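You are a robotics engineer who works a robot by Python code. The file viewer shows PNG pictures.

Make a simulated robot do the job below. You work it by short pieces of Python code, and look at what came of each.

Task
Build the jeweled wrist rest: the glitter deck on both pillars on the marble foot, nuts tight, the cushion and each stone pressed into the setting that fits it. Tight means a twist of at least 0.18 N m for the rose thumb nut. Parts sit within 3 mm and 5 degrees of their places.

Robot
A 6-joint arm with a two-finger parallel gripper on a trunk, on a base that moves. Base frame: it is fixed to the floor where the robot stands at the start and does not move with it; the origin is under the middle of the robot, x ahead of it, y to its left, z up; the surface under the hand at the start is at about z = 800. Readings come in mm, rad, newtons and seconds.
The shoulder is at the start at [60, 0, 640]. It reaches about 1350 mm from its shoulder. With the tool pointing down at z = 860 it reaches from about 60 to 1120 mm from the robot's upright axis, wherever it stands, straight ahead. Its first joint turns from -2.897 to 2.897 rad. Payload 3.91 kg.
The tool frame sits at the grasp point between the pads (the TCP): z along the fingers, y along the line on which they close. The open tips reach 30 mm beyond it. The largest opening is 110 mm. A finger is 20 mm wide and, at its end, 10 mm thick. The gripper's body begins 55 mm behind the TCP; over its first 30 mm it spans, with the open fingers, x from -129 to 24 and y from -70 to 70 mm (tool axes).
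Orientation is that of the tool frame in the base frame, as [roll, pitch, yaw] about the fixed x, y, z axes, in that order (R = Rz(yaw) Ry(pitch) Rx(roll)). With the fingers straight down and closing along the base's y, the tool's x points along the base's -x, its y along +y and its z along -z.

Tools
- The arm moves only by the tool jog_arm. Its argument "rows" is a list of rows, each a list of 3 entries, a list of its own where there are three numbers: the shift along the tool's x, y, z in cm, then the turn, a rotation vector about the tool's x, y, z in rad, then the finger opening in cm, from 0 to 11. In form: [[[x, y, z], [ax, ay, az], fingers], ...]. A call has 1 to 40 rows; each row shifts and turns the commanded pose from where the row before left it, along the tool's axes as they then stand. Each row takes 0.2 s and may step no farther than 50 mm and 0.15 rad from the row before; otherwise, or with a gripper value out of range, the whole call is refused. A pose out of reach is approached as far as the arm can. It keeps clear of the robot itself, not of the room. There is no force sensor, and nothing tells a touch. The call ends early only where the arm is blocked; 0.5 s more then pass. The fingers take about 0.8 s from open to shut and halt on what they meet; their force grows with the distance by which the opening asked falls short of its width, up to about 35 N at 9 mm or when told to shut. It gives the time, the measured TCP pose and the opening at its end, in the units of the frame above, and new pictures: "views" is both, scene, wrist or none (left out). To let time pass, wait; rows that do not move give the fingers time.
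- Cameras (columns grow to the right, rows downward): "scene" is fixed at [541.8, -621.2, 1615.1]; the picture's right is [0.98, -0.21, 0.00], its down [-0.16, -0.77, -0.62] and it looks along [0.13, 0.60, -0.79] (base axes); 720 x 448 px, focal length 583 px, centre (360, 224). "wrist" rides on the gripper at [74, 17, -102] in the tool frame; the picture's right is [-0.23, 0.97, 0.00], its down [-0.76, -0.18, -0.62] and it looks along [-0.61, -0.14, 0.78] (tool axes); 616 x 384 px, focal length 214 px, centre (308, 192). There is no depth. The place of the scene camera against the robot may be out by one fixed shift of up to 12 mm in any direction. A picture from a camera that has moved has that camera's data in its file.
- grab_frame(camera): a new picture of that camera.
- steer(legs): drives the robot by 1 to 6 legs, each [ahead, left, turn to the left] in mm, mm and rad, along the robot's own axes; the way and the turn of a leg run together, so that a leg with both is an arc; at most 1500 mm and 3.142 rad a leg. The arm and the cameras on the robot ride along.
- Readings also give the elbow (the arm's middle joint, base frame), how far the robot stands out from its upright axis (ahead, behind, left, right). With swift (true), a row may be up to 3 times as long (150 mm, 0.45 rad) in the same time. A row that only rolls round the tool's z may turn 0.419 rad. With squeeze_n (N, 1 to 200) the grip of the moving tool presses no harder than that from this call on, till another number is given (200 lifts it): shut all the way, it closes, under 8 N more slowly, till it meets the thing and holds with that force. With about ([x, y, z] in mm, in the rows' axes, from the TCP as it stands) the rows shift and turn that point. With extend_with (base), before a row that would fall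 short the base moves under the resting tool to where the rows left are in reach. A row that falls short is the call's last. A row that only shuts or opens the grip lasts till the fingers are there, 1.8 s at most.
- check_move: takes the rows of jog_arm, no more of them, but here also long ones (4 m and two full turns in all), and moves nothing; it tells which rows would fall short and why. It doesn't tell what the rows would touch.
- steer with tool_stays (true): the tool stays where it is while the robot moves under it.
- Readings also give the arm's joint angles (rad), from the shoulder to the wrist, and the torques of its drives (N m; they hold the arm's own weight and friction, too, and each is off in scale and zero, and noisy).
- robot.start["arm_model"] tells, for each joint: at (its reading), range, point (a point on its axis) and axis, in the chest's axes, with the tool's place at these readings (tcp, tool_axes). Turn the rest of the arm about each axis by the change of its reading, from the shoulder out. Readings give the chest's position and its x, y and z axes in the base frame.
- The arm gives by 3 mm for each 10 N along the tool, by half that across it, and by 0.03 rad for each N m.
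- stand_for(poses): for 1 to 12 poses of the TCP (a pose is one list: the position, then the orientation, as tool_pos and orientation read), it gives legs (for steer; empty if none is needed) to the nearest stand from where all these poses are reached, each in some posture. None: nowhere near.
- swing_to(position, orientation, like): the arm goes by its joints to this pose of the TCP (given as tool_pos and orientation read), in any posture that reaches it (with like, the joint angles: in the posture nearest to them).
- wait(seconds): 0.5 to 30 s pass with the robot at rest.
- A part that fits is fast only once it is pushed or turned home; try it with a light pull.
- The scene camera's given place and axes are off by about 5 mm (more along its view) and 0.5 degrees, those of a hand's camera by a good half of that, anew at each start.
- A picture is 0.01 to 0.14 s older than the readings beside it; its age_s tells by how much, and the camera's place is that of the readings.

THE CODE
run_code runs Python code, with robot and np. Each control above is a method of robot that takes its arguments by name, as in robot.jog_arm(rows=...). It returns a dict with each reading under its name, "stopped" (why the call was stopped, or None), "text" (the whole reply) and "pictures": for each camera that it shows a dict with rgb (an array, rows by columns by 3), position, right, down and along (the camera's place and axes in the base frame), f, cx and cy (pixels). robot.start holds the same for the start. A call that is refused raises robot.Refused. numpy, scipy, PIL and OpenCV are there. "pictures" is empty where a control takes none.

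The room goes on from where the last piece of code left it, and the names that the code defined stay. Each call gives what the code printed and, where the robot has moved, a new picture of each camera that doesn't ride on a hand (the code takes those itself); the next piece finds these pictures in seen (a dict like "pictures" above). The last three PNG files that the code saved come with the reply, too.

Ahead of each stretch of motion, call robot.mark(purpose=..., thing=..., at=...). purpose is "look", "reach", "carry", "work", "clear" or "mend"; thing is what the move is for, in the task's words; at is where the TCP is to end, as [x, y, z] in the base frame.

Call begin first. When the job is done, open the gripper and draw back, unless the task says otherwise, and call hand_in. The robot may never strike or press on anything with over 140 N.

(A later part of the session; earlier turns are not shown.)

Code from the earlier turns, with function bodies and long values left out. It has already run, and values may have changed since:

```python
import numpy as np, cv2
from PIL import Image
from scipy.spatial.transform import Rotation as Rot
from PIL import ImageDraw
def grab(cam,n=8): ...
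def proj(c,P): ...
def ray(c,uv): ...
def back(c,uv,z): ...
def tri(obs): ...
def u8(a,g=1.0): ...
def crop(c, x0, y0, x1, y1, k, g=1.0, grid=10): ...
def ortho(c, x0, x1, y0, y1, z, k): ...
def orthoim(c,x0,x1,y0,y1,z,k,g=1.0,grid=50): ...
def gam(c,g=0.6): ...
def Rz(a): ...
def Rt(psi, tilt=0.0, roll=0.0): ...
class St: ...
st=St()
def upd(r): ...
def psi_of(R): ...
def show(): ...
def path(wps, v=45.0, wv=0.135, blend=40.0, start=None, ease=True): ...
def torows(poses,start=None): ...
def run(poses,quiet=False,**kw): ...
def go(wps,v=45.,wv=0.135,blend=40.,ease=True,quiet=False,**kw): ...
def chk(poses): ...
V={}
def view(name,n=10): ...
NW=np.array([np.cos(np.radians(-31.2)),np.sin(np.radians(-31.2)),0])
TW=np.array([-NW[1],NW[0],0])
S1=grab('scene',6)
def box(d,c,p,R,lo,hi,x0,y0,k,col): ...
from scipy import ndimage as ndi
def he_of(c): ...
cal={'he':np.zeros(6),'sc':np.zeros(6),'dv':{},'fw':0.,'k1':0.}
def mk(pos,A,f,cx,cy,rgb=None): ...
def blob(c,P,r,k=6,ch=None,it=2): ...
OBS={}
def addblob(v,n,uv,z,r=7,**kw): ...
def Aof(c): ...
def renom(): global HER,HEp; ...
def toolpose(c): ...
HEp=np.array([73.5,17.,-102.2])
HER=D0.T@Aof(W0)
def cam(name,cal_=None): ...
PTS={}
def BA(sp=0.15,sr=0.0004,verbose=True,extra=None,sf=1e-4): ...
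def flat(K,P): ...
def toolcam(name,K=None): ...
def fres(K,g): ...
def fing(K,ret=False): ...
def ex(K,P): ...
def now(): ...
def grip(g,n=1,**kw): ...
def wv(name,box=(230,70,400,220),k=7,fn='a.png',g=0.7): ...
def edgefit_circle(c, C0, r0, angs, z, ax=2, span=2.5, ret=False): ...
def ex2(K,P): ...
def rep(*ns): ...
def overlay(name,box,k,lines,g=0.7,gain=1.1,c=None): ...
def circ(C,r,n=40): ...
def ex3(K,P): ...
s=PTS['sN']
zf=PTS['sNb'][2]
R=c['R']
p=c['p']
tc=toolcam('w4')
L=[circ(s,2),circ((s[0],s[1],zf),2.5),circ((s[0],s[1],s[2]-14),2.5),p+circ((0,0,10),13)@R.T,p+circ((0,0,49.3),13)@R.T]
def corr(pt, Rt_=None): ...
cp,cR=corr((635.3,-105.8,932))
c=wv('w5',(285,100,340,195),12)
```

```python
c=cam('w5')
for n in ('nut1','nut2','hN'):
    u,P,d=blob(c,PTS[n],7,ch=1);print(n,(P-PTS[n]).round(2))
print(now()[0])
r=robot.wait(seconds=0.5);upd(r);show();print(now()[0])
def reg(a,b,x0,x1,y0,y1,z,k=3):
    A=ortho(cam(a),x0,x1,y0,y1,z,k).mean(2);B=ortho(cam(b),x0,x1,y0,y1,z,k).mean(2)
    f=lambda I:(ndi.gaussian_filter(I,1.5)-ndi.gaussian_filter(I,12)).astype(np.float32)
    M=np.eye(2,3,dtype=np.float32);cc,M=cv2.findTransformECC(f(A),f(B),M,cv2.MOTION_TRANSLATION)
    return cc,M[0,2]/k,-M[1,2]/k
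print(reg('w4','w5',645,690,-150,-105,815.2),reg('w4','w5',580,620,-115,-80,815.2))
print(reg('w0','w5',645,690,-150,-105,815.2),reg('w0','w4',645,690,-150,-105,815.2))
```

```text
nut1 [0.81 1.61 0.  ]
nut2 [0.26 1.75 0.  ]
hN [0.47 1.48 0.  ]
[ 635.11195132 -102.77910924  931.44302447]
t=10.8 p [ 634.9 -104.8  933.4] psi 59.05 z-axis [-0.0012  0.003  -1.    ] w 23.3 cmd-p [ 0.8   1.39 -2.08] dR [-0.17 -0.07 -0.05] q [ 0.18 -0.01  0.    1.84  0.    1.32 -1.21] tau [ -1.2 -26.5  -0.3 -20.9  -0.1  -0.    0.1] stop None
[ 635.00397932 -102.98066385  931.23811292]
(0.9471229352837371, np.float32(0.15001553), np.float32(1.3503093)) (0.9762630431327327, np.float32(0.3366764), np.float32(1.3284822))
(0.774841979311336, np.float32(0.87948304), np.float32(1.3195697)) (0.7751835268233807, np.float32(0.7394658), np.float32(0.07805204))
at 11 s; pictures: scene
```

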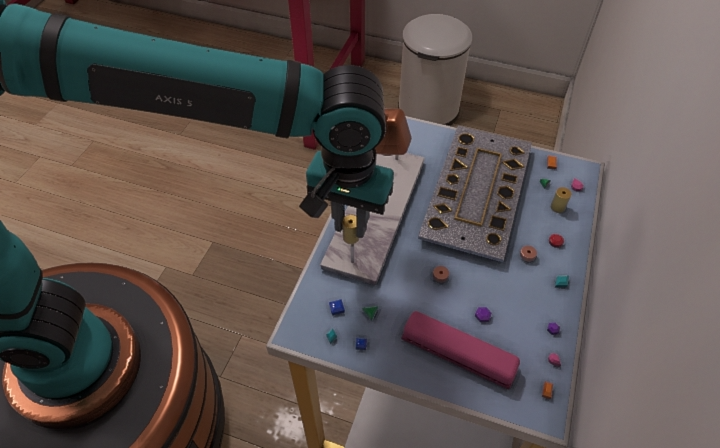

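```python
def campose(c):
    R=Aof(c)@HER.T;return c['position']-R@HEp,R
def toolpose(c):
    if 'tp' not in c:
        p,R=campose(c)
        if 'p' in c: p=(p+c['p'])/2;R=Rot.from_matrix([R,c['R']]).mean().as_matrix()
        c['tp']=(p,R)
    return c['tp']
print(renom(),HEp)
for k in V:
    V[k].pop('tp',None)
    if k[0]=='w':print(k,(campose(V[k])[0]-V[k]['p']).round(2),(1000*Rot.from_matrix(campose(V[k])[1]@V[k]['R'].T).as_rotvec()).round(1))
c=cam('w5')
for n in ('nut1','nut2','hN'): OBS[('w5',n)]=(blob(c,PTS[n],7,ch=1)[0],.2)
def patch(name,ref,P,h,views,k=3,s=.25):
    # textured horizontal patch, tracked from the reference view into others
    P=np.array(P,float);OBS[(ref,name)]=(proj(cam(ref),P),s)
    for v in views:
        cc,dx,dy=reg(ref,v,P[0]-h,P[0]+h,P[1]-h,P[1]+h,P[2],k);print(name,v,round(cc,2),round(dx,2),round(dy,2))
        if cc>.7:OBS[(v,name)]=(proj(cam(v),P+[dx,dy,0]),s)
patch('m1','w4',(668,-118,815.2),14,['w5','w0','s0']);patch('m2','w4',(606,-90,815.2),14,['w5','w0','s0'])
OBS[('w4','sNb')]=(np.array([309.7,112.]),.4);OBS[('w5','sNb')]=(np.array([309.3,116.]),.5)
def ex4(K,P): return np.concatenate([ex3(K,P),[(P[n][2]-P['sNb'][2])/.2 for n in P if n[0]=='m']])
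BA(sp=.5,sr=.001,extra=ex4,verbose=False)
rep('sN','sNt','sNb','sFb','fNL','fNR','fFL','fFR','hN','hF','nut1','nut2','p1','p2','m1','m2')
for k in cal['dv']:print(k,cal['dv'][k][:3].round(2),(1000*cal['dv'][k][3:]).round(1),cam(k)['p'].round(2))
tc=toolcam('w5');zt=cam('w3')['p'][2]-PTS['p1'][2]
print(edgefit_circle(tc,(0,0),13,np.arange(0,360,5),zt),edgefit_circle(tc,(0,0),13,np.arange(-50,51,4),zt+39.5))
```

```text
(array([0.76079757, 0.37779746, 1.10705414]), 6) [  72.91530462   17.06917212 -101.57287829]
w0 [-0.62 -0.12  0.51] [-0.6  1.2 -0. ]
w1 [0.55 0.29 0.16] [ 1.1 -1.2  0.8]
w2 [ 0.19 -0.32  1.76] [-1.8  1.9 -0.2]
w3 [-0.91 -0.84 -0.07] [ 1.5 -1.3 -0.5]
w4 [ 0.58  0.01 -0.81] [-0.4 -0.3 -0.2]
w5 [-0.01  1.23 -1.55] [0.6 0.2 0.1]
m1 w5 0.96 0.61 0.74
m1 w0 0.94 -0.22 0.01
m1 s0 0.85 -0.17 -0.52
m2 w5 0.97 0.71 0.74
m2 w0 0.91 -0.29 0.28
m2 s0 0.89 -0.3 -0.4
cost 59.1 dof 165 he [ 0.48 -3.09 -2.52] [0.05 0.06 0.05] sd [0.59 0.28 1.01] [0.08 0.1  0.08] sc [-3.5 -6.  -9. ] [-0.56  0.12  0.12] fw 0.0
sN [ 635.77 -104.81  878.42] s0[0.1 0.3] w0[-1.   0.7]
sNt [ 635.78 -104.84  858.8 ] w4[0.5 0.3] s0[0.2 1.6]
sNb [ 635.77 -104.83  815.89] s0[0.1 0.1] w0[0.6 0. ] w4[ 0.2 -0. ] w5[ 0.2 -0. ]
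sFb [762.29 104.19 815.92] s0[-0.   0.4] w0[ 0.2 -0.4]
fNL [583.69 -99.04 815.79] s0[-0.1  0. ] w0[-0.4 -0.4] w4[-0.2  0.2]
fNR [ 664.65 -148.66  815.82] s0[-0.2  0.2] w0[-0.2  0. ] w4[-0.1  0.1]
fFL [732.74 148.44 815.83] s0[ 0.  -0.1] w0[-0.2  0.1]
fFR [814.6   98.43 815.81] s0[-0.1 -0. ] w0[-0.3  0.3] w1[0.1 0.1]
hN [ 824.55 -101.02  822.23] s0[0.1 0.1] w0[0.1 0.1] w1[0. 0.] w2[0.1 0. ] w3[ 0. -0.] w4[-0.1 -0.1] w5[ 0. -0.]
hF [951.02 108.01 822.27] s0[0.2 0.2] w0[ 0.1 -0.1] w1[0.2 0. ]
nut1 [ 771.87 -153.49  814.38] s0[0.1 0. ] w0[0.1 0.1] w1[-0.1  0. ] w2[ 0.1 -0.1] w3[-0.   0.1] w4[0.1 0. ] w5[-0.  -0.1]
nut2 [ 925.62 -144.42  814.4 ] s0[-0.   0.1] w0[-0. -0.] w1[0.  0.1] w2[0.  0.1] w3[ 0. -0.] w4[ 0. -0.] w5[-0.  -0.1]
p1 [ 893.68 -201.57  840.77] s0[-0. -0.] w1[-0.  -0.1] w2[-0.  0.]
p2 [1018.99  -55.69  840.78] s0[-0.   0.1] w1[0.  0.1]
m1 [ 667.86 -118.09  815.89] w4[-0.  -0.1] w5[-0.1  0. ] w0[0.1 0. ] s0[-0.1 -0. ]
m2 [605.94 -89.86 815.88] w4[ 0. -0.] w5[ 0.1 -0. ] w0[-0.   0.2] s0[-0. -0.]
w0 [ 0.45 -0.07  0.05] [-0.3 -0.3  1. ] [ 696.04   69.67 1104.5 ]
w1 [-0.   -0.39  0.26] [-0.2 -0.3  0.1] [ 793.77  -61.74 1026.24]
w2 [ 0.21 -0.29  0.08] [-0.4 -0.2 -0. ] [ 890.8  -197.35  927.56]
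w3 [-0.06  0.55  0.09] [ 0.1  0.1 -0.1] [ 892.69 -201.27  851.15]
w4 [-0.07  0.49 -0.16] [ 0.2  0.2 -0.1] [ 633.22 -106.5   952.53]
w5 [-0.52 -0.28 -0.29] [-0.1  0.6 -0.5] [ 634.38 -104.26  932.53]
(array([-0.92137208,  0.21864666, 10.3835756 ]), np.float64(12.795566982353042), np.float64(0.1502771117950532)) (array([-1.01675937, -0.30082879, 49.8835756 ]), np.float64(13.169155943763034), np.float64(0.09946469573296035))
at 11 s; pictures: none, as the robot has not moved
```

```python
p0=st.cp.copy()
go([(p0+[1.1,-2.1,-2],None,0),(p0+[1.1,-2.1,-13],None,0)],v=3,blend=1,ease=False)
c=wv('w6',(285,100,340,195),12)
```

```text
t=12.2 p [ 634.4 -105.5  920.5] psi 59.05 z-axis [-0.0012  0.003  -1.    ] w 23.3 cmd-p [ 2.4  -0.01 -2.18] dR [-0.17 -0.07 -0.05] q [ 0.18 -0.    0.    1.85  0.    1.29 -1.22] tau [ -0.6 -27.3  -1.7 -20.8  -0.4   0.1   0.1] stop None
w6 tool [ 634.85 -105.8   920.95] psi 59.04 z [-0.0013  0.0048 -1.    ] cmd-p [ 1.94  0.29 -2.63]
at 12 s; pictures: scene, a.png
```

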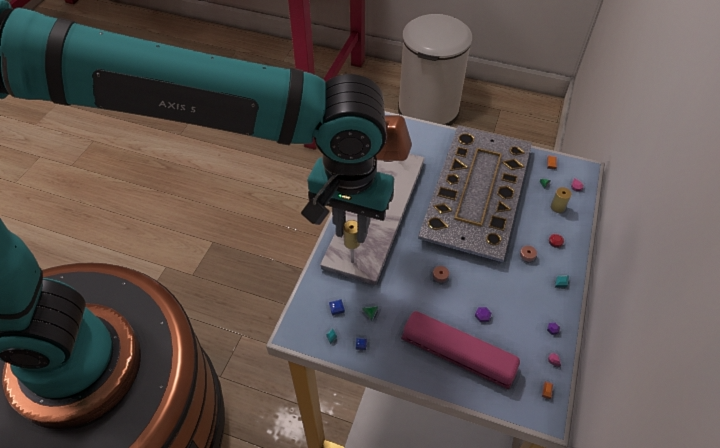

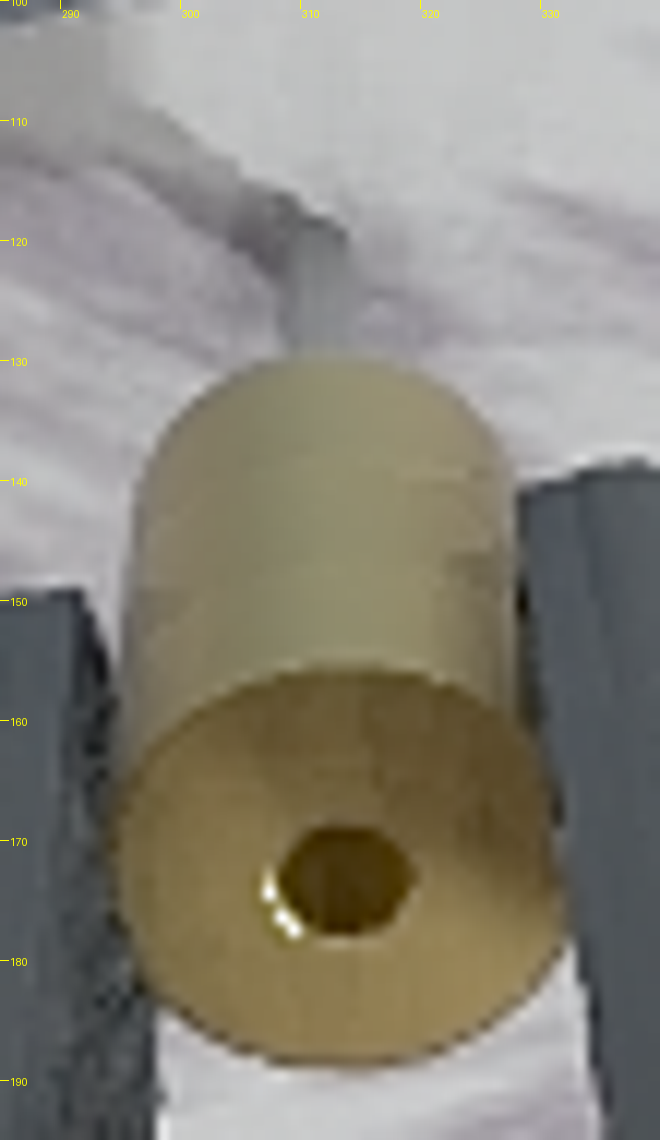

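```python
go([((636.3,-105.5,863.3),None,0)],v=15)
c=wv('w7',(270,110,360,205),10)
```

```text
t=13.9 p [ 635.  -104.9  865.8] psi 58.93 z-axis [-5.e-04  3.e-04 -1.e+00] w 23.3 cmd-p [ 1.3 -0.6 -2.5] dR [-0.02 -0.03  0.07] q [ 0.18  0.02  0.    1.93  0.    1.19 -1.21] tau [  1.6 -26.3  -1.5 -18.   -1.    0.4   0.2] stop None
w7 tool [ 635.09 -105.44  866.3 ] psi 59.00 z [ 0.      0.0015 -1.    ] cmd-p [ 1.21 -0.06 -3.  ]
at 14 s; pictures: scene, a.png
```

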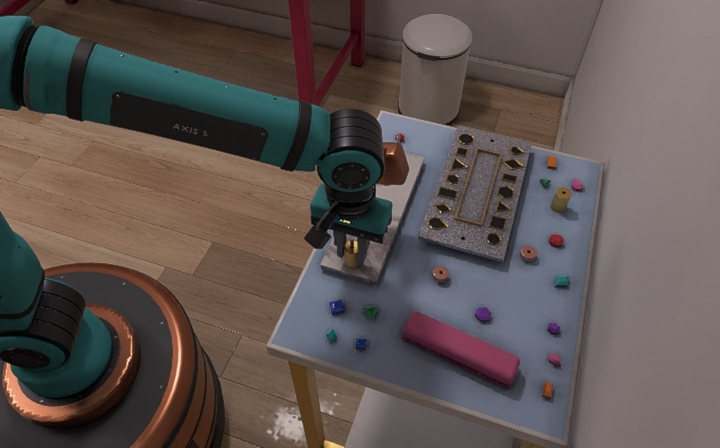

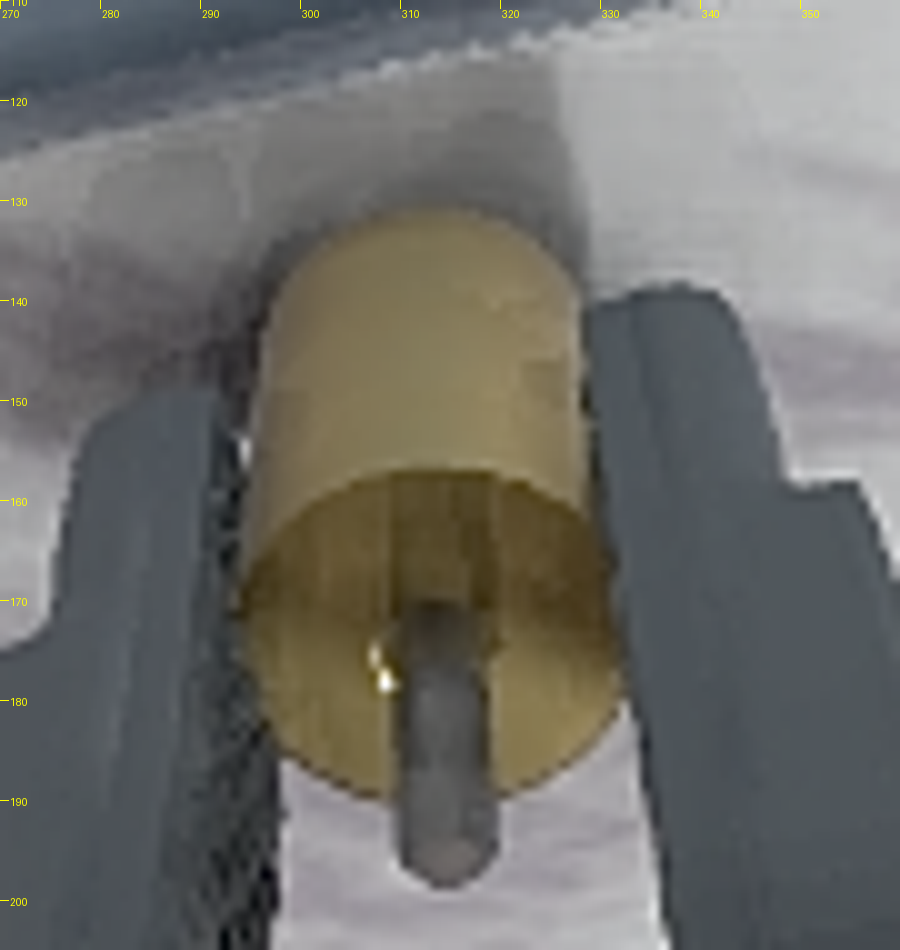

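```python
s=cam('s0')
for uv in [(604.3,163),(568,447),(380.5,110.8),(266.5,346)]:
    P=back(s,uv,801);print('table',P.round(1),round(P@NW,1),round(P@TW,1))
for uv in [(554,150),(564.3,97.5),(520,88.5)]:
    P=back(s,uv,0);print('floor',P.round(1),round(P@NW,1),round(P@TW,1))
# baseboard corner: floor point and top front point share x,y
Pf=back(s,(564.3,97.5),0)
for h in (80,100,120,140):print(h,proj(s,Pf+[0,0,h]).round(1))
for h in (100,110,120):
  for uv in [(570,81),(574.5,76.5),(561.5,150)]:
    P=back(s,uv,h);print(h,uv,round(P@NW,1),round(P@TW,1))
w=cam('w0')
for uv,h in [((43.5,47.5),0),((86,60.5),0),((21,52),110),((90,73),110)]:
    P=back(w,uv,h);print('w0',round(P@NW,1),round(P@TW,1))
crop(gam(V['w2']),130,0,280,200,6,1.2).save('a.png')
crop(gam(V['w7']),0,60,300,260,5,1.1).save('b.png')
```

```text
table [1149.8   27.8  801. ] 969.1 619.4
table [ 862.2 -448.6  801. ] 969.9 62.9
table [767.6 258.5 801. ] 522.7 618.8
table [ 481.  -217.3  801. ] 524.0 63.3
floor [1599.8  783.2    0. ] 962.7 1498.6
floor [1766.2 1062.     0. ] 960.6 1823.3
floor [1606.4 1154.7    0. ] 775.9 1819.9
80 [569.8  82.1]
100 [571.2  78.1]
120 [572.6  74.1]
140 [574.  70.]
100 (570, 81) 958.4 1803.5
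100 (574.5, 76.5) 972.1 1838.4
100 (561.5, 150) 977.2 1398.3
110 (570, 81) 957.2 1789.8
110 (574.5, 76.5) 970.8 1824.5
110 (561.5, 150) 976.0 1387.3
120 (570, 81) 956.1 1776.2
120 (574.5, 76.5) 969.6 1810.6
120 (561.5, 150) 974.7 1376.3
w0 961.3 -761.2
w0 959.8 -587.0
w0 967.6 -755.4
w0 967.5 -495.3
at 14 s; pictures: a.png, b.png
```

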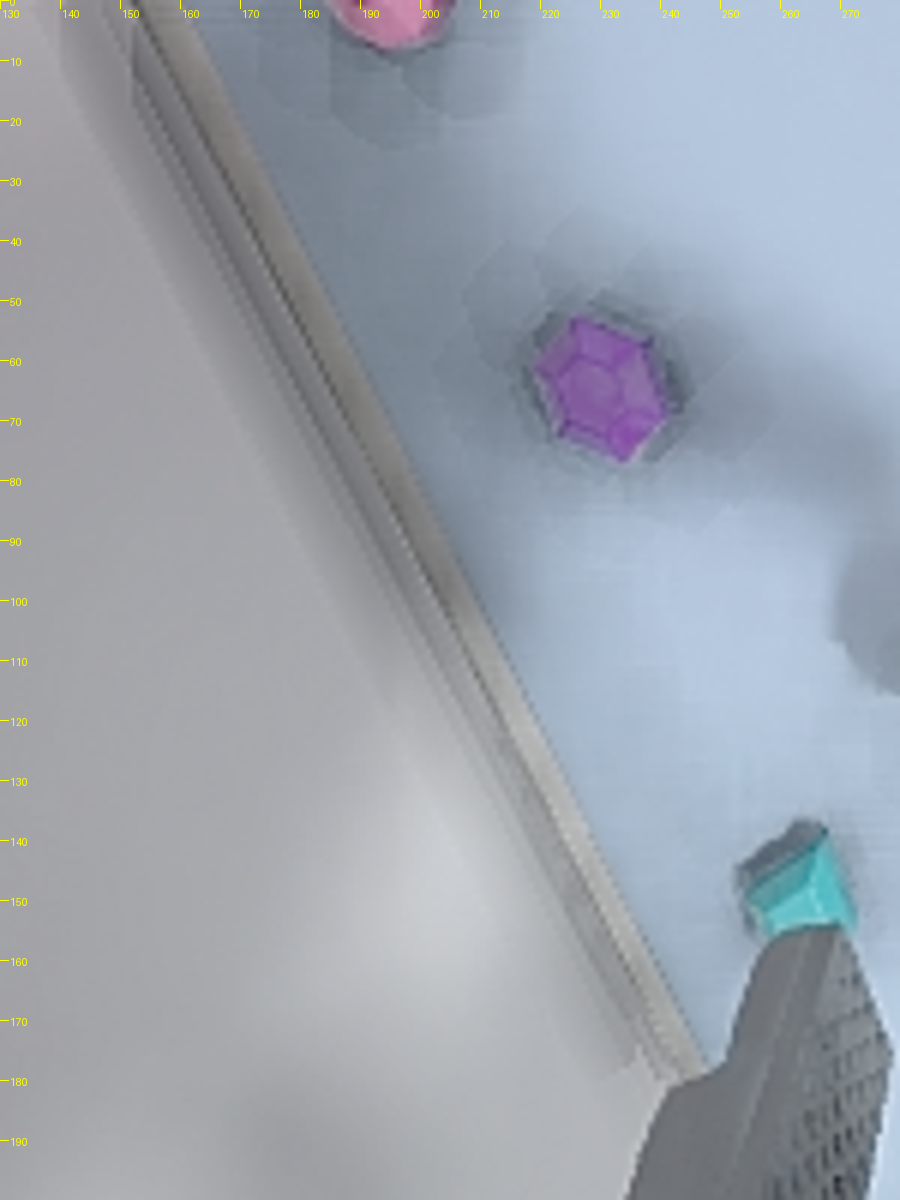

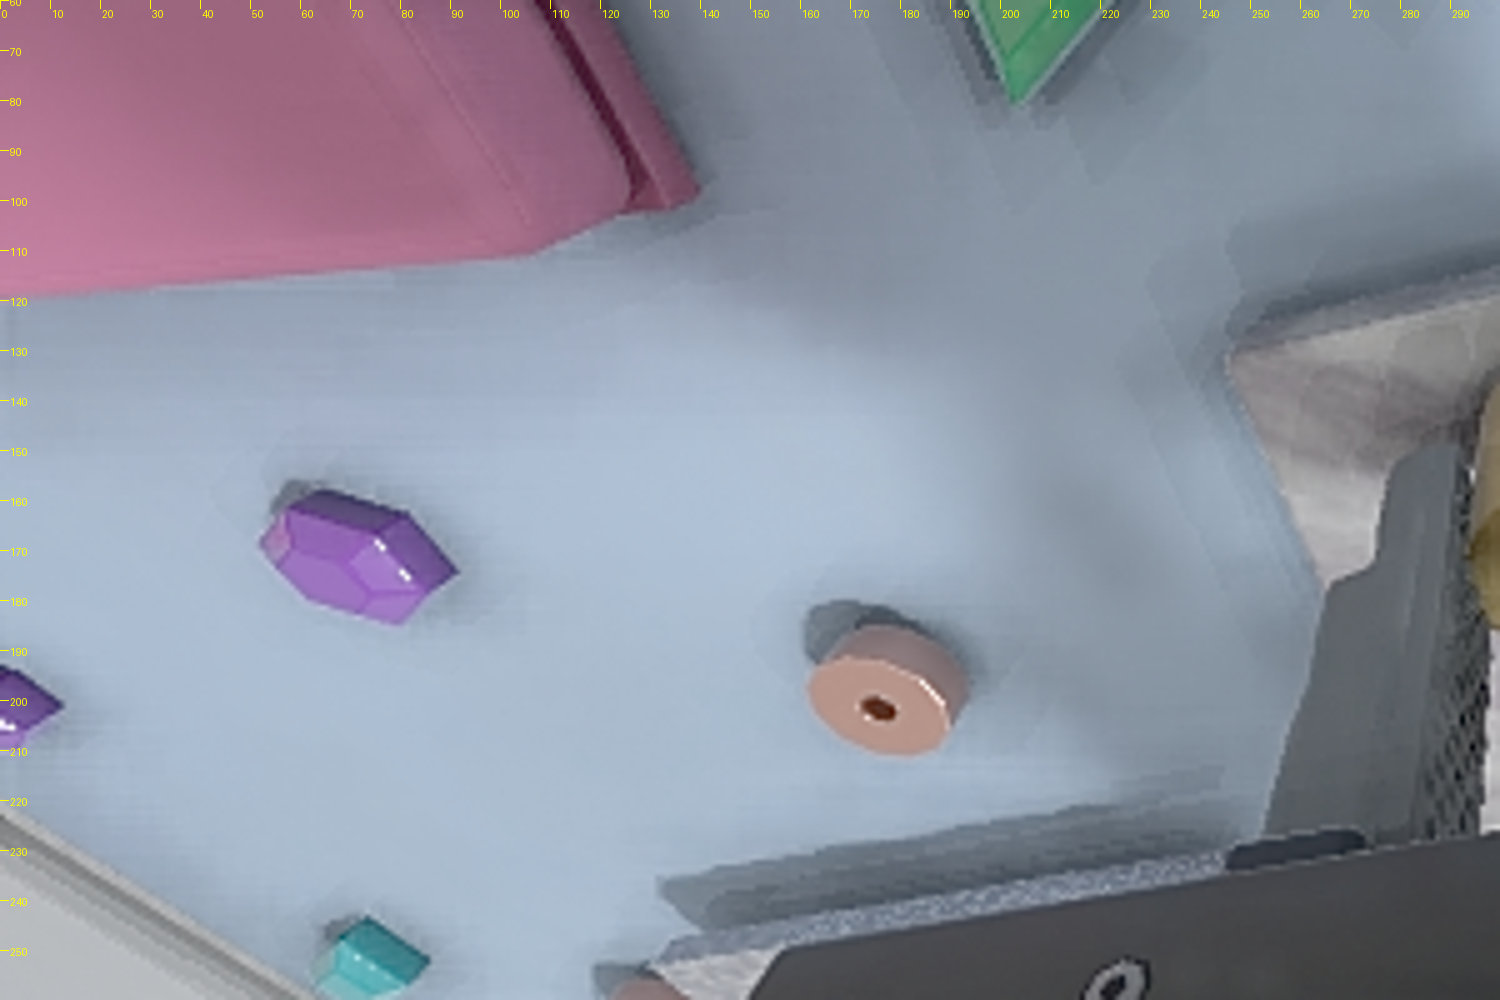

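```python
import itertools
S2=grab('scene',6);S2['p']=st.p.copy();S2['R']=st.R.copy();V['s1']=S1;V['s2']=S2
def bx(lo,hi): return np.array(list(itertools.product(*zip(lo,hi))),float)
def handboxes(w):
    h=w/2
    cb=np.array([74,17,-102.])+bx((-15,-14,-30),(15,14,0))@HER.T
    return {'body':bx((-24,-70,-95),(24,70,-55)),'box':bx((-129,-30,-135),(-70,30,-70)),'cam':cb,
     'f1':bx((-10,h,0),(10,h+12,30)),'f2':bx((-10,-h-12,0),(10,-h,30)),'g1':bx((-11,h,-55),(11,h+18,8)),'g2':bx((-11,-h-18,-55),(11,-h,8)),
     'fl':bx((-38,-38,-170),(38,38,-95))}
def drawhand(name,p,R,w,box_,k):
    c=cam(name);im=crop(gam(c),*box_,k,1.1);d=ImageDraw.Draw(im)
    for n,C in handboxes(w).items():
        U=(proj(c,p+C@R.T)-box_[:2])*k
        for i in range(8):
            for j in range(i):
                if bin(i^j).count('1')==1:d.line([tuple(U[i]),tuple(U[j])],fill='yellow')
    return im
drawhand('s1',cam('w1')['p'],cam('w1')['R'],85,(380,0,570,180),6).save('a.png')
drawhand('s2',*toolpose(V['w7']),23,(290,95,430,275),7).save('b.png')
drawhand('s0',cam('w0')['p'],cam('w0')['R'],110,(330,0,490,100),7).save('c.png')
```

```text
at 14 s; pictures: a.png, b.png, c.png
```

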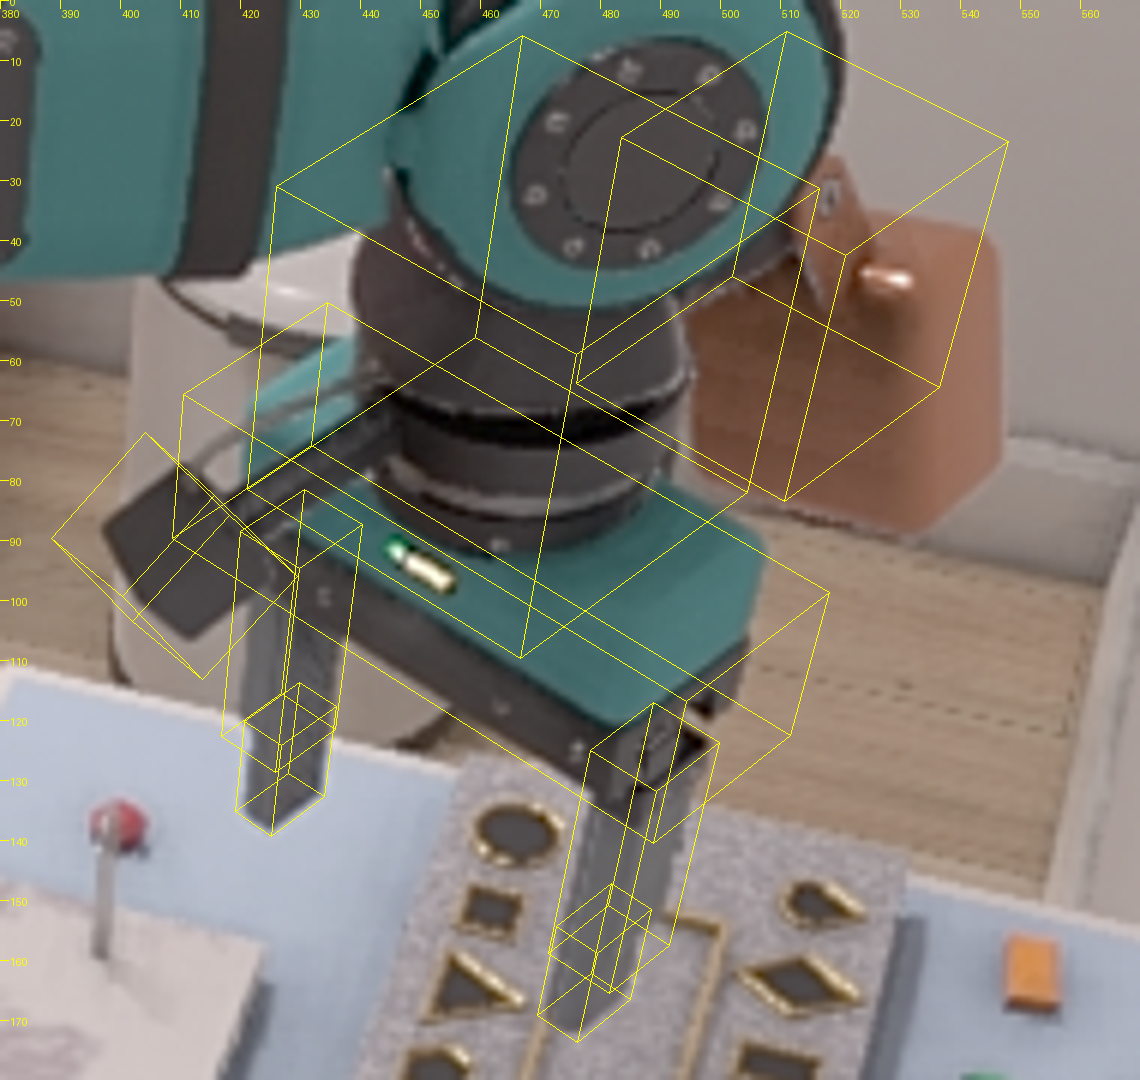

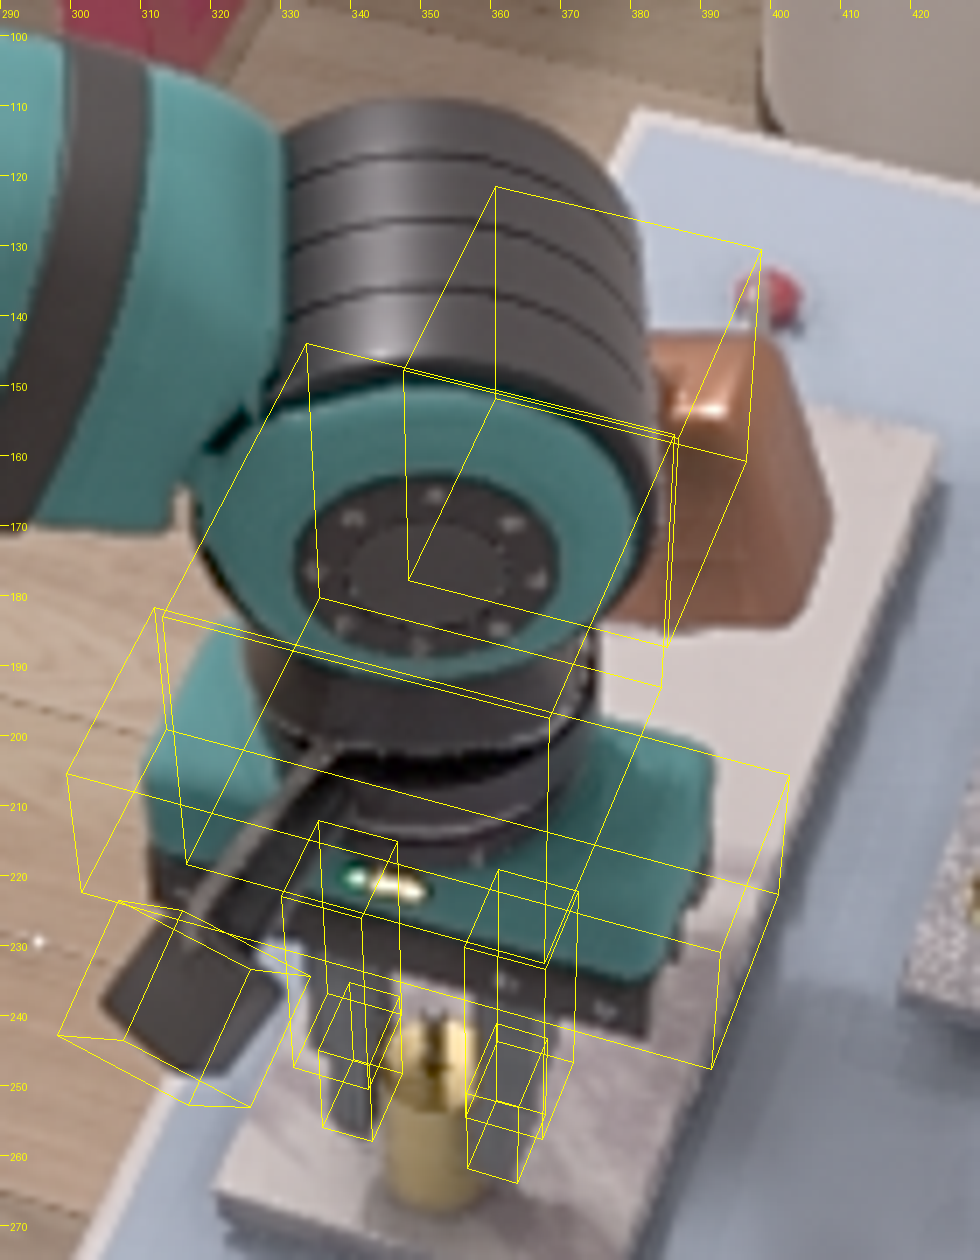

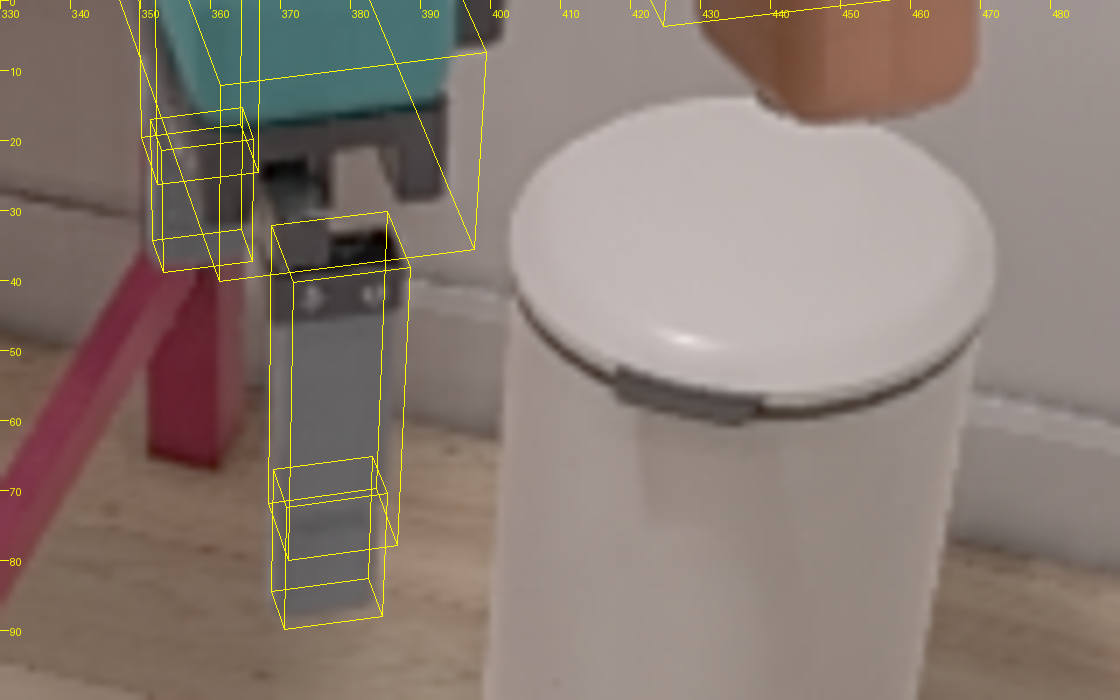

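```python
def intool(c,p,R): return mk(R.T@(c['position']-p),R.T@np.stack([c['right'],c['down'],c['along']],1),c['f'],c['cx'],c['cy'])
T0=intool(cam('s0'),cam('w0')['p'],cam('w0')['R']);T1=intool(cam('s0'),cam('w1')['p'],cam('w1')['R']);T2=intool(cam('s0'),*toolpose(V['w7']))
for a,b,c_ in [((443,18),(532,90),(404,185.5)),((469,14),(548,78),(409,168))]:
    print(tri([(T0,np.array(a,float)),(T1,np.array(b,float)),(T2,np.array(c_,float))]))
print(tri([(T1,np.array([546,38.])),(T2,np.array([400,142.]))]))
print('rail',tri([(T1,np.array([482,136.])),(T2,np.array([382.5,243.]))]))
print('j5cap',tri([(T1,np.array([486,25.5])),(T2,np.array([351,175.]))]))
print('cam',tri([(T1,np.array([397,88.])),(T2,np.array([304,238.]))]))
def handboxes(w):
    h=w/2+1.7
    cb=np.array([74,17,-102.])+bx((-13,-13,-28),(13,13,0))@HER.T
    return {'body':bx((-24,-60,-95),(24,60,-55)),'box':bx((-129,-62,-135),(-55,25,-55)),'cam':cb,
     'f1':bx((-10,h,0),(10,h+11,30)),'f2':bx((-10,-h-11,0),(10,-h,30)),'g1':bx((-11,h,-55),(11,h+15,8)),'g2':bx((-11,-h-15,-55),(11,-h,8)),
     'fl':np.vstack([circ((0,0,z),40,13) for z in (-95,-170)])}
WALL=971.
def hand_pts(p,R,w):
    H={n:p+C@R.T for n,C in handboxes(w).items()}
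    c=p-205*R[:,2];az=np.arctan2(c[1],c[0]-60);f=np.array([np.cos(az),np.sin(az),0.05]);ax=np.cross(f,R[:,2]);ax/=np.linalg.norm(ax);e=np.cross(ax,R[:,2])
    a=np.linspace(0,2*np.pi,24);H['j5']=np.vstack([c+s*ax*52+48*(np.cos(a)[:,None]*e+np.sin(a)[:,None]*R[:,2]) for s in(-1,1)])
    return H
def wallclear(p,R,w): return {n:round(WALL-(P@NW).max()) for n,P in hand_pts(np.array(p,float),R,w).items()}
def wallmin(poses): return min(min(wallclear(p,R,g).values()) for p,R,g in poses)
for psi,tl in [(59,0),(75,0),(85,0),(95,0),(85,10),(95,12),(105,12)]:
    R=Rt(psi,tl);print(psi,tl,wallclear(np.array([1019,-55.7,830])-20*R[:,2],R,44))
```

```text
(array([-88.8705882 , -54.05820235, -62.29497848]), [array([ 0.24, -0.38]), array([0.4 , 0.07]), array([-0.32,  0.4 ])])
(array([-125.785824  ,  -52.60552824,  -62.45525369]), [array([ 0.83, -0.45]), array([-0.65, -0.6 ]), array([0.44, 1.01])])
(array([-124.74693707,  -34.49201818, -117.19373857]), [array([-0.26,  0.12]), array([ 0.18, -0.15])])
rail (array([ 13.09715247, -52.6939169 , -44.16109971]), [array([ 0.26, -0.11]), array([-0.18,  0.17])])
j5cap (array([   9.35273937,  -13.36897077, -183.86735432]), [array([-9.09,  3.46]), array([ 6.64, -4.95])])
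cam (array([  88.25911897,   34.7211277 , -115.06620114]), [array([-0.07,  0.03]), array([ 0.05, -0.05])])
59 0 {'body': 10, 'box': 9, 'cam': 72, 'f1': 94, 'f2': 36, 'g1': 94, 'g2': 32, 'fl': 31, 'j5': 4}
75 0 {'body': 6, 'box': 26, 'cam': 52, 'f1': 90, 'f2': 34, 'g1': 90, 'g2': 30, 'fl': 32, 'j5': 4}
85 0 {'body': 6, 'box': 39, 'cam': 34, 'f1': 87, 'f2': 35, 'g1': 87, 'g2': 31, 'fl': 31, 'j5': 4}
95 0 {'body': 8, 'box': 53, 'cam': 18, 'f1': 84, 'f2': 37, 'g1': 83, 'g2': 33, 'fl': 31, 'j5': 4}
85 10 {'body': 12, 'box': 45, 'cam': 45, 'f1': 87, 'f2': 34, 'g1': 88, 'g2': 32, 'fl': 40, 'j5': 21}
95 12 {'body': 17, 'box': 61, 'cam': 36, 'f1': 83, 'f2': 36, 'g1': 85, 'g2': 34, 'fl': 45, 'j5': 31}
105 12 {'body': 23, 'box': 78, 'cam': 25, 'f1': 78, 'f2': 38, 'g1': 81, 'g2': 38, 'fl': 49, 'j5': 37}
at 14 s; pictures: none, as the robot has not moved
```

```python
robot.mark(purpose='clear',thing='pillar',at=[636,-105,925])
grip(44,quiet=True)
robot.mark(purpose='reach',thing='pillar',at=[1018,-51,850])
Rp=Rt(100,12);G2=np.array([1019.2,-55.5,830])-20*Rp[:,2]
ps=path([((636.3,-105.5,935),None,44),((700,-98,945),Rt(66,2),44),(G2-62*Rp[:,2],Rp,44)],blend=25)
print(wallmin(ps));chk(ps)
run(ps)
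c=wv('w8',(250,70,400,200),8)
Image.fromarray(u8(c['rgb'],1.2)).resize((616*2,384*2),Image.BICUBIC).save('b.png')
```

```text
29
every row is in reach
t=17.6 p [1013.5  -40.   910.6] psi -259.84 z-axis [ 0.0336 -0.2018 -0.9789] w 44.0 cmd-p [ 2.74  1.29 -0.39] dR [-0.17 -0.18 -0.16] q [-0.    0.64  0.    0.96 -0.2   1.5  -1.74] tau [ -0.8 -65.3  -1.6 -21.3  -0.5   0.1   0. ] stop None
w8 tool [1013.    -39.84  911.3 ] psi -259.81 z [ 0.0341 -0.202  -0.9788] cmd-p [ 3.24  1.13 -1.09]
at 18 s; pictures: scene, a.png, b.png
```

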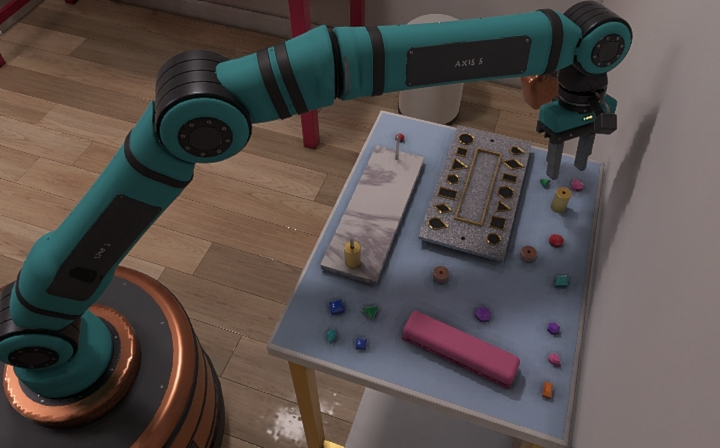

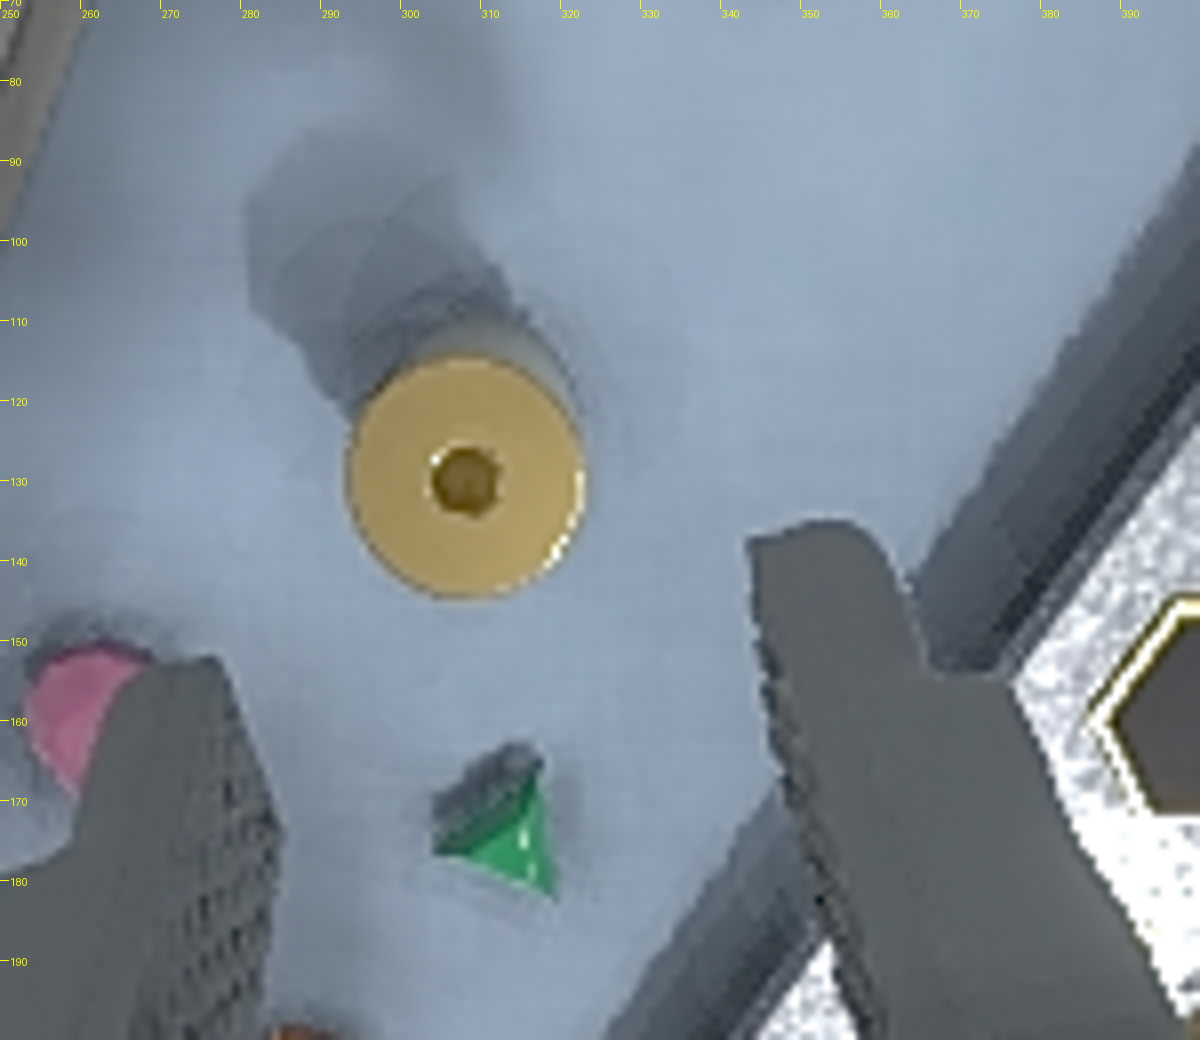

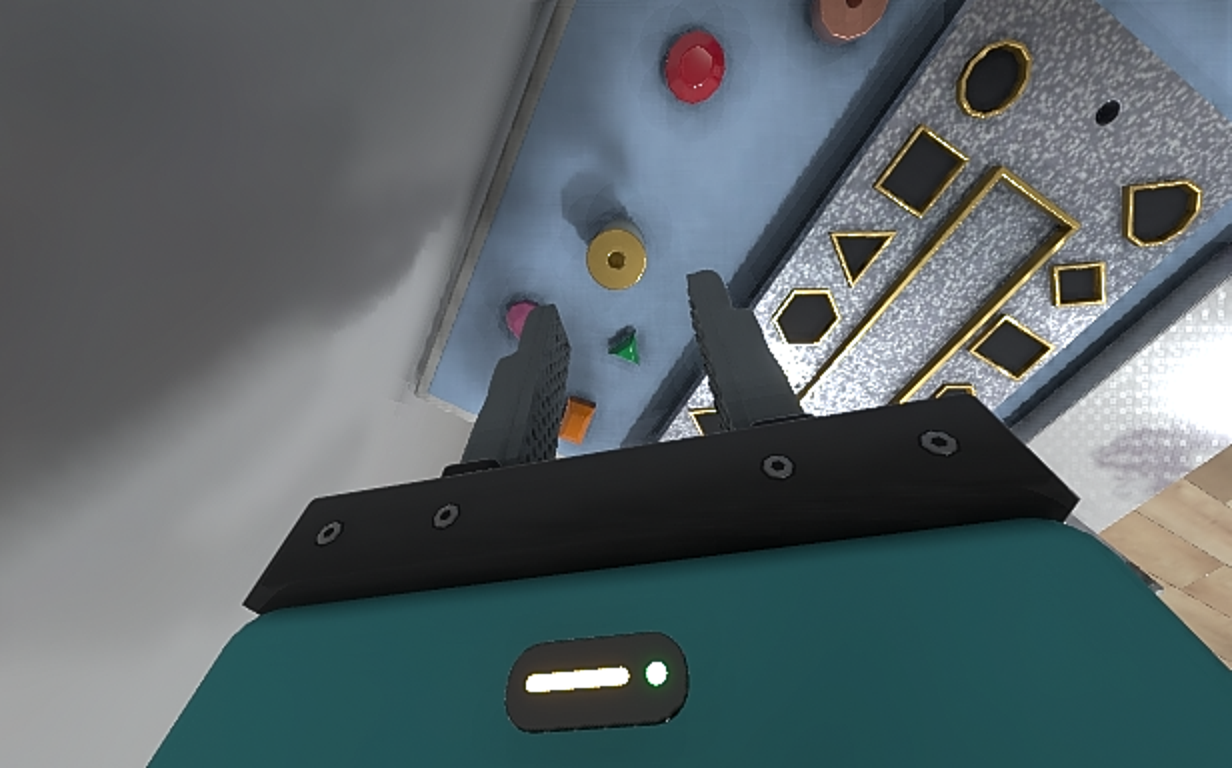

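```python
def psi_of(R): return (np.degrees(np.arctan2(R[1,1],R[0,1]))-90+180)%360-180
c=cam('w8')
OBS[('w8','hN')]=(blob(c,PTS['hN'],7,ch=1)[0],.2);OBS[('w8','p2')]=(blob(c,PTS['p2'],7,ch=1)[0],.2)
for n in ('roundS','sqL','triS','hexL','dropL','rhS','rectL'):
    u,P,d=blob(c,PTS[n],19,ch=0);OBS[('w8',n)]=(u,.6)
c=cam('w7');OBS[('w7','nut1')]=(blob(c,PTS['nut1'],7,ch=1)[0],.2)
BA(sp=.5,sr=.001,extra=ex4,verbose=False);rep('p2','hN','hF','nut1','sqL','hexL','dropL','sFb')
print(cam('w8')['p'],st.cp)
crop(gam(V['w8']),430,50,610,205,8,1.1).save('a.png')
```

```text
cost 67.7 dof 185 he [ 0.51 -3.01 -2.68] [0.04 0.05 0.13] sd [0.56 0.26 0.98] [0.07 0.09 0.07] sc [-3.7 -5.9 -9.1] [-0.53  0.14  0.07] fw 0.0
p2 [1018.73  -56.2   841.15] s0[-0.   0.1] w1[0.  0.1] w8[0. 0.]
hN [ 824.47 -101.17  822.47] s0[0.1 0.1] w0[0.2 0.1] w1[0.  0.1] w2[0. 0.] w3[ 0. -0.] w4[-0.1 -0.1] w5[ 0. -0.] w8[0.1 0. ]
hF [951.12 107.59 822.53] s0[0.2 0.2] w0[ 0.1 -0.1] w1[0.2 0. ]
nut1 [ 771.73 -153.55  814.66] s0[0.1 0. ] w0[0.1 0.1] w1[-0.   0.1] w2[ 0.  -0.1] w3[0.  0.1] w4[0.1 0. ] w5[ 0.  -0.1] w7[-0. -0.]
sqL [891.37 -83.26 825.18] s0[-0.1 -0.1] w0[0. 0.] w1[-0.2 -0.1] w8[-0.1  0.1]
hexL [928.86 -21.83 825.17] s0[-0.1 -0.3] w0[-0.  0.] w1[-0.1 -0.1] w8[-0.2 -0.2]
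dropL [789.44 -63.45 825.24] s0[-0.1 -0.4] w0[-0.2  0. ] w1[-0.1 -0.1] w2[-0.1 -0.1] w8[-0.2  0.1]
sFb [762.41 103.96 816.34] s0[-0.   0.5] w0[ 0.2 -0.4]
[1013.26944269  -39.17944762  911.26923042] [1016.23951413  -38.71025031  910.20810326]
at 18 s; pictures: a.png
```

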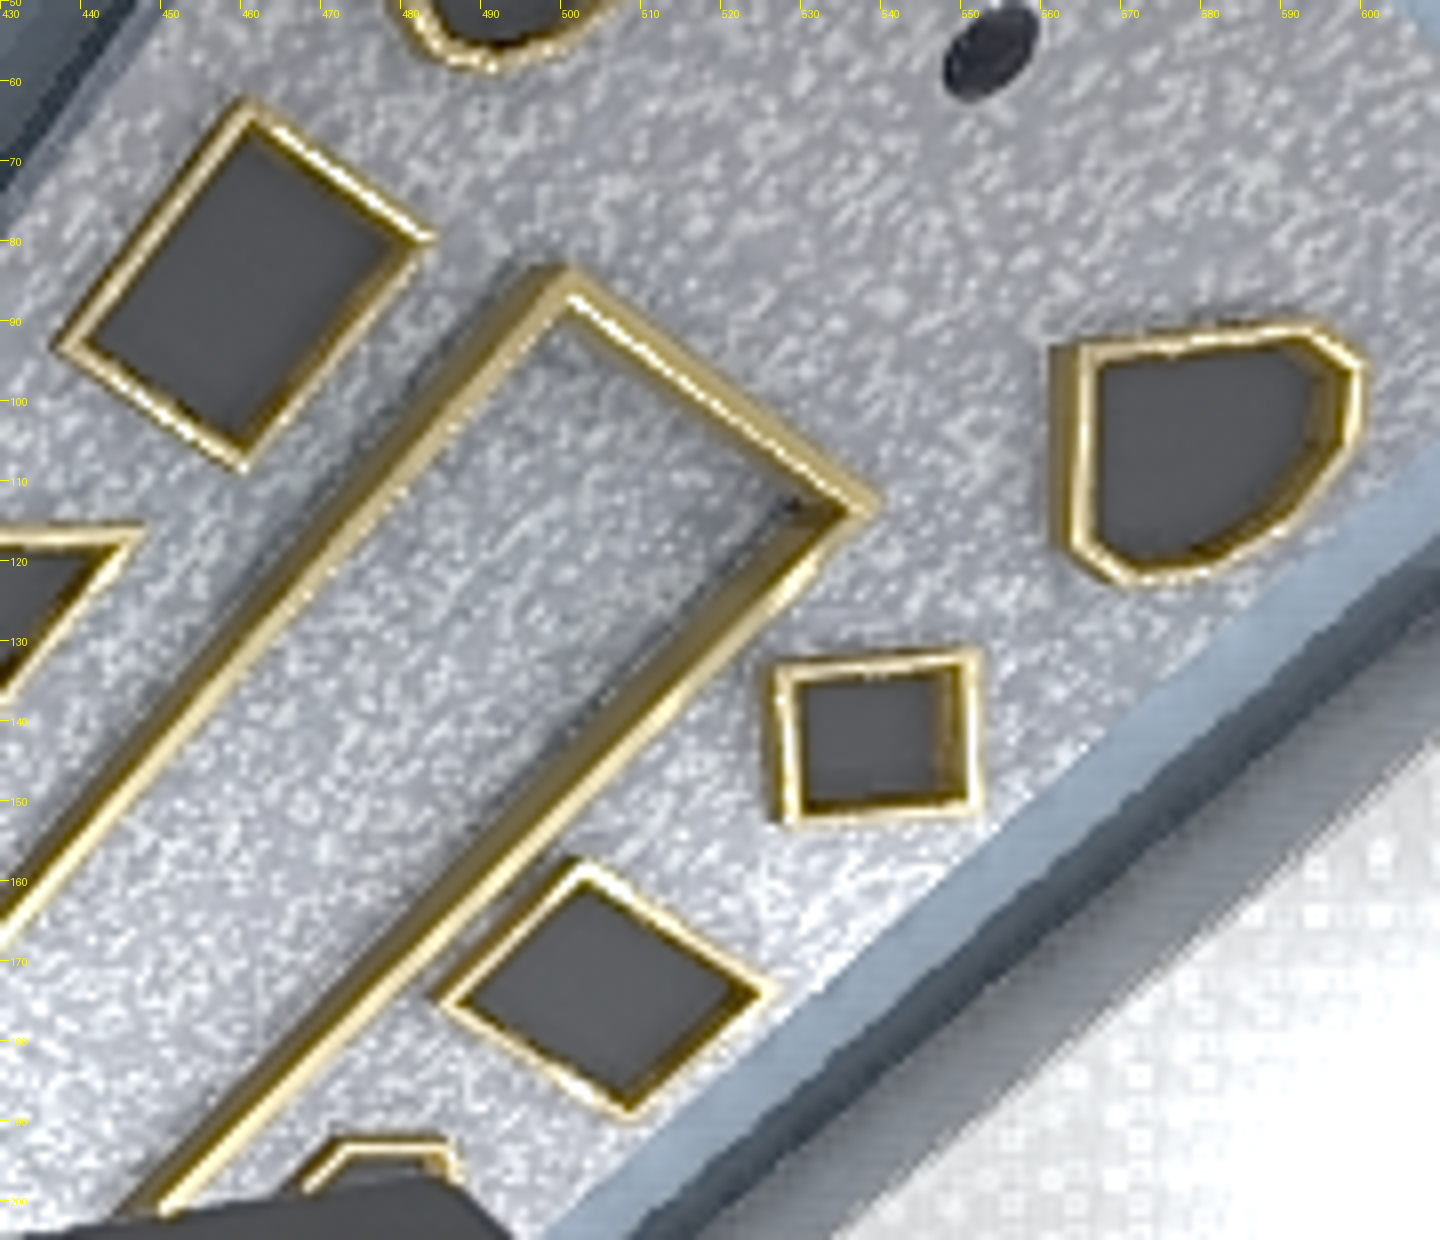

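```python
G2=np.array([1018.7,-56.2,830])-20*Rp[:,2]
ps=path([(G2+[1.7,0.3,-1],Rp,40)],v=30);print(wallmin(ps))
run(ps+[(ps[-1][0],ps[-1][1],0)])
c=wv('w9',(270,110,360,205),10)
Image.fromarray(u8(c['rgb'],1.2)).resize((616*2,384*2),Image.BICUBIC).save('b.png')
```

```text
19
t=19.2 p [1019.   -51.4  849.2] psi 100.16 z-axis [ 0.0338 -0.2027 -0.9786] w 24.7 cmd-p [ 0.68 -0.4  -0.64] dR [-0.11 -0.17 -0.16] q [ 0.01  0.65  0.    1.05 -0.21  1.4  -1.73] tau [ -1.1 -63.2  -1.  -20.3  -0.4   0.   -0. ] stop None
w9 tool [1018.67  -51.72  849.78] psi 100.21 z [ 0.0337 -0.2027 -0.9787] cmd-p [ 1.01 -0.09 -1.22]
at 19 s; pictures: scene, a.png, b.png
```

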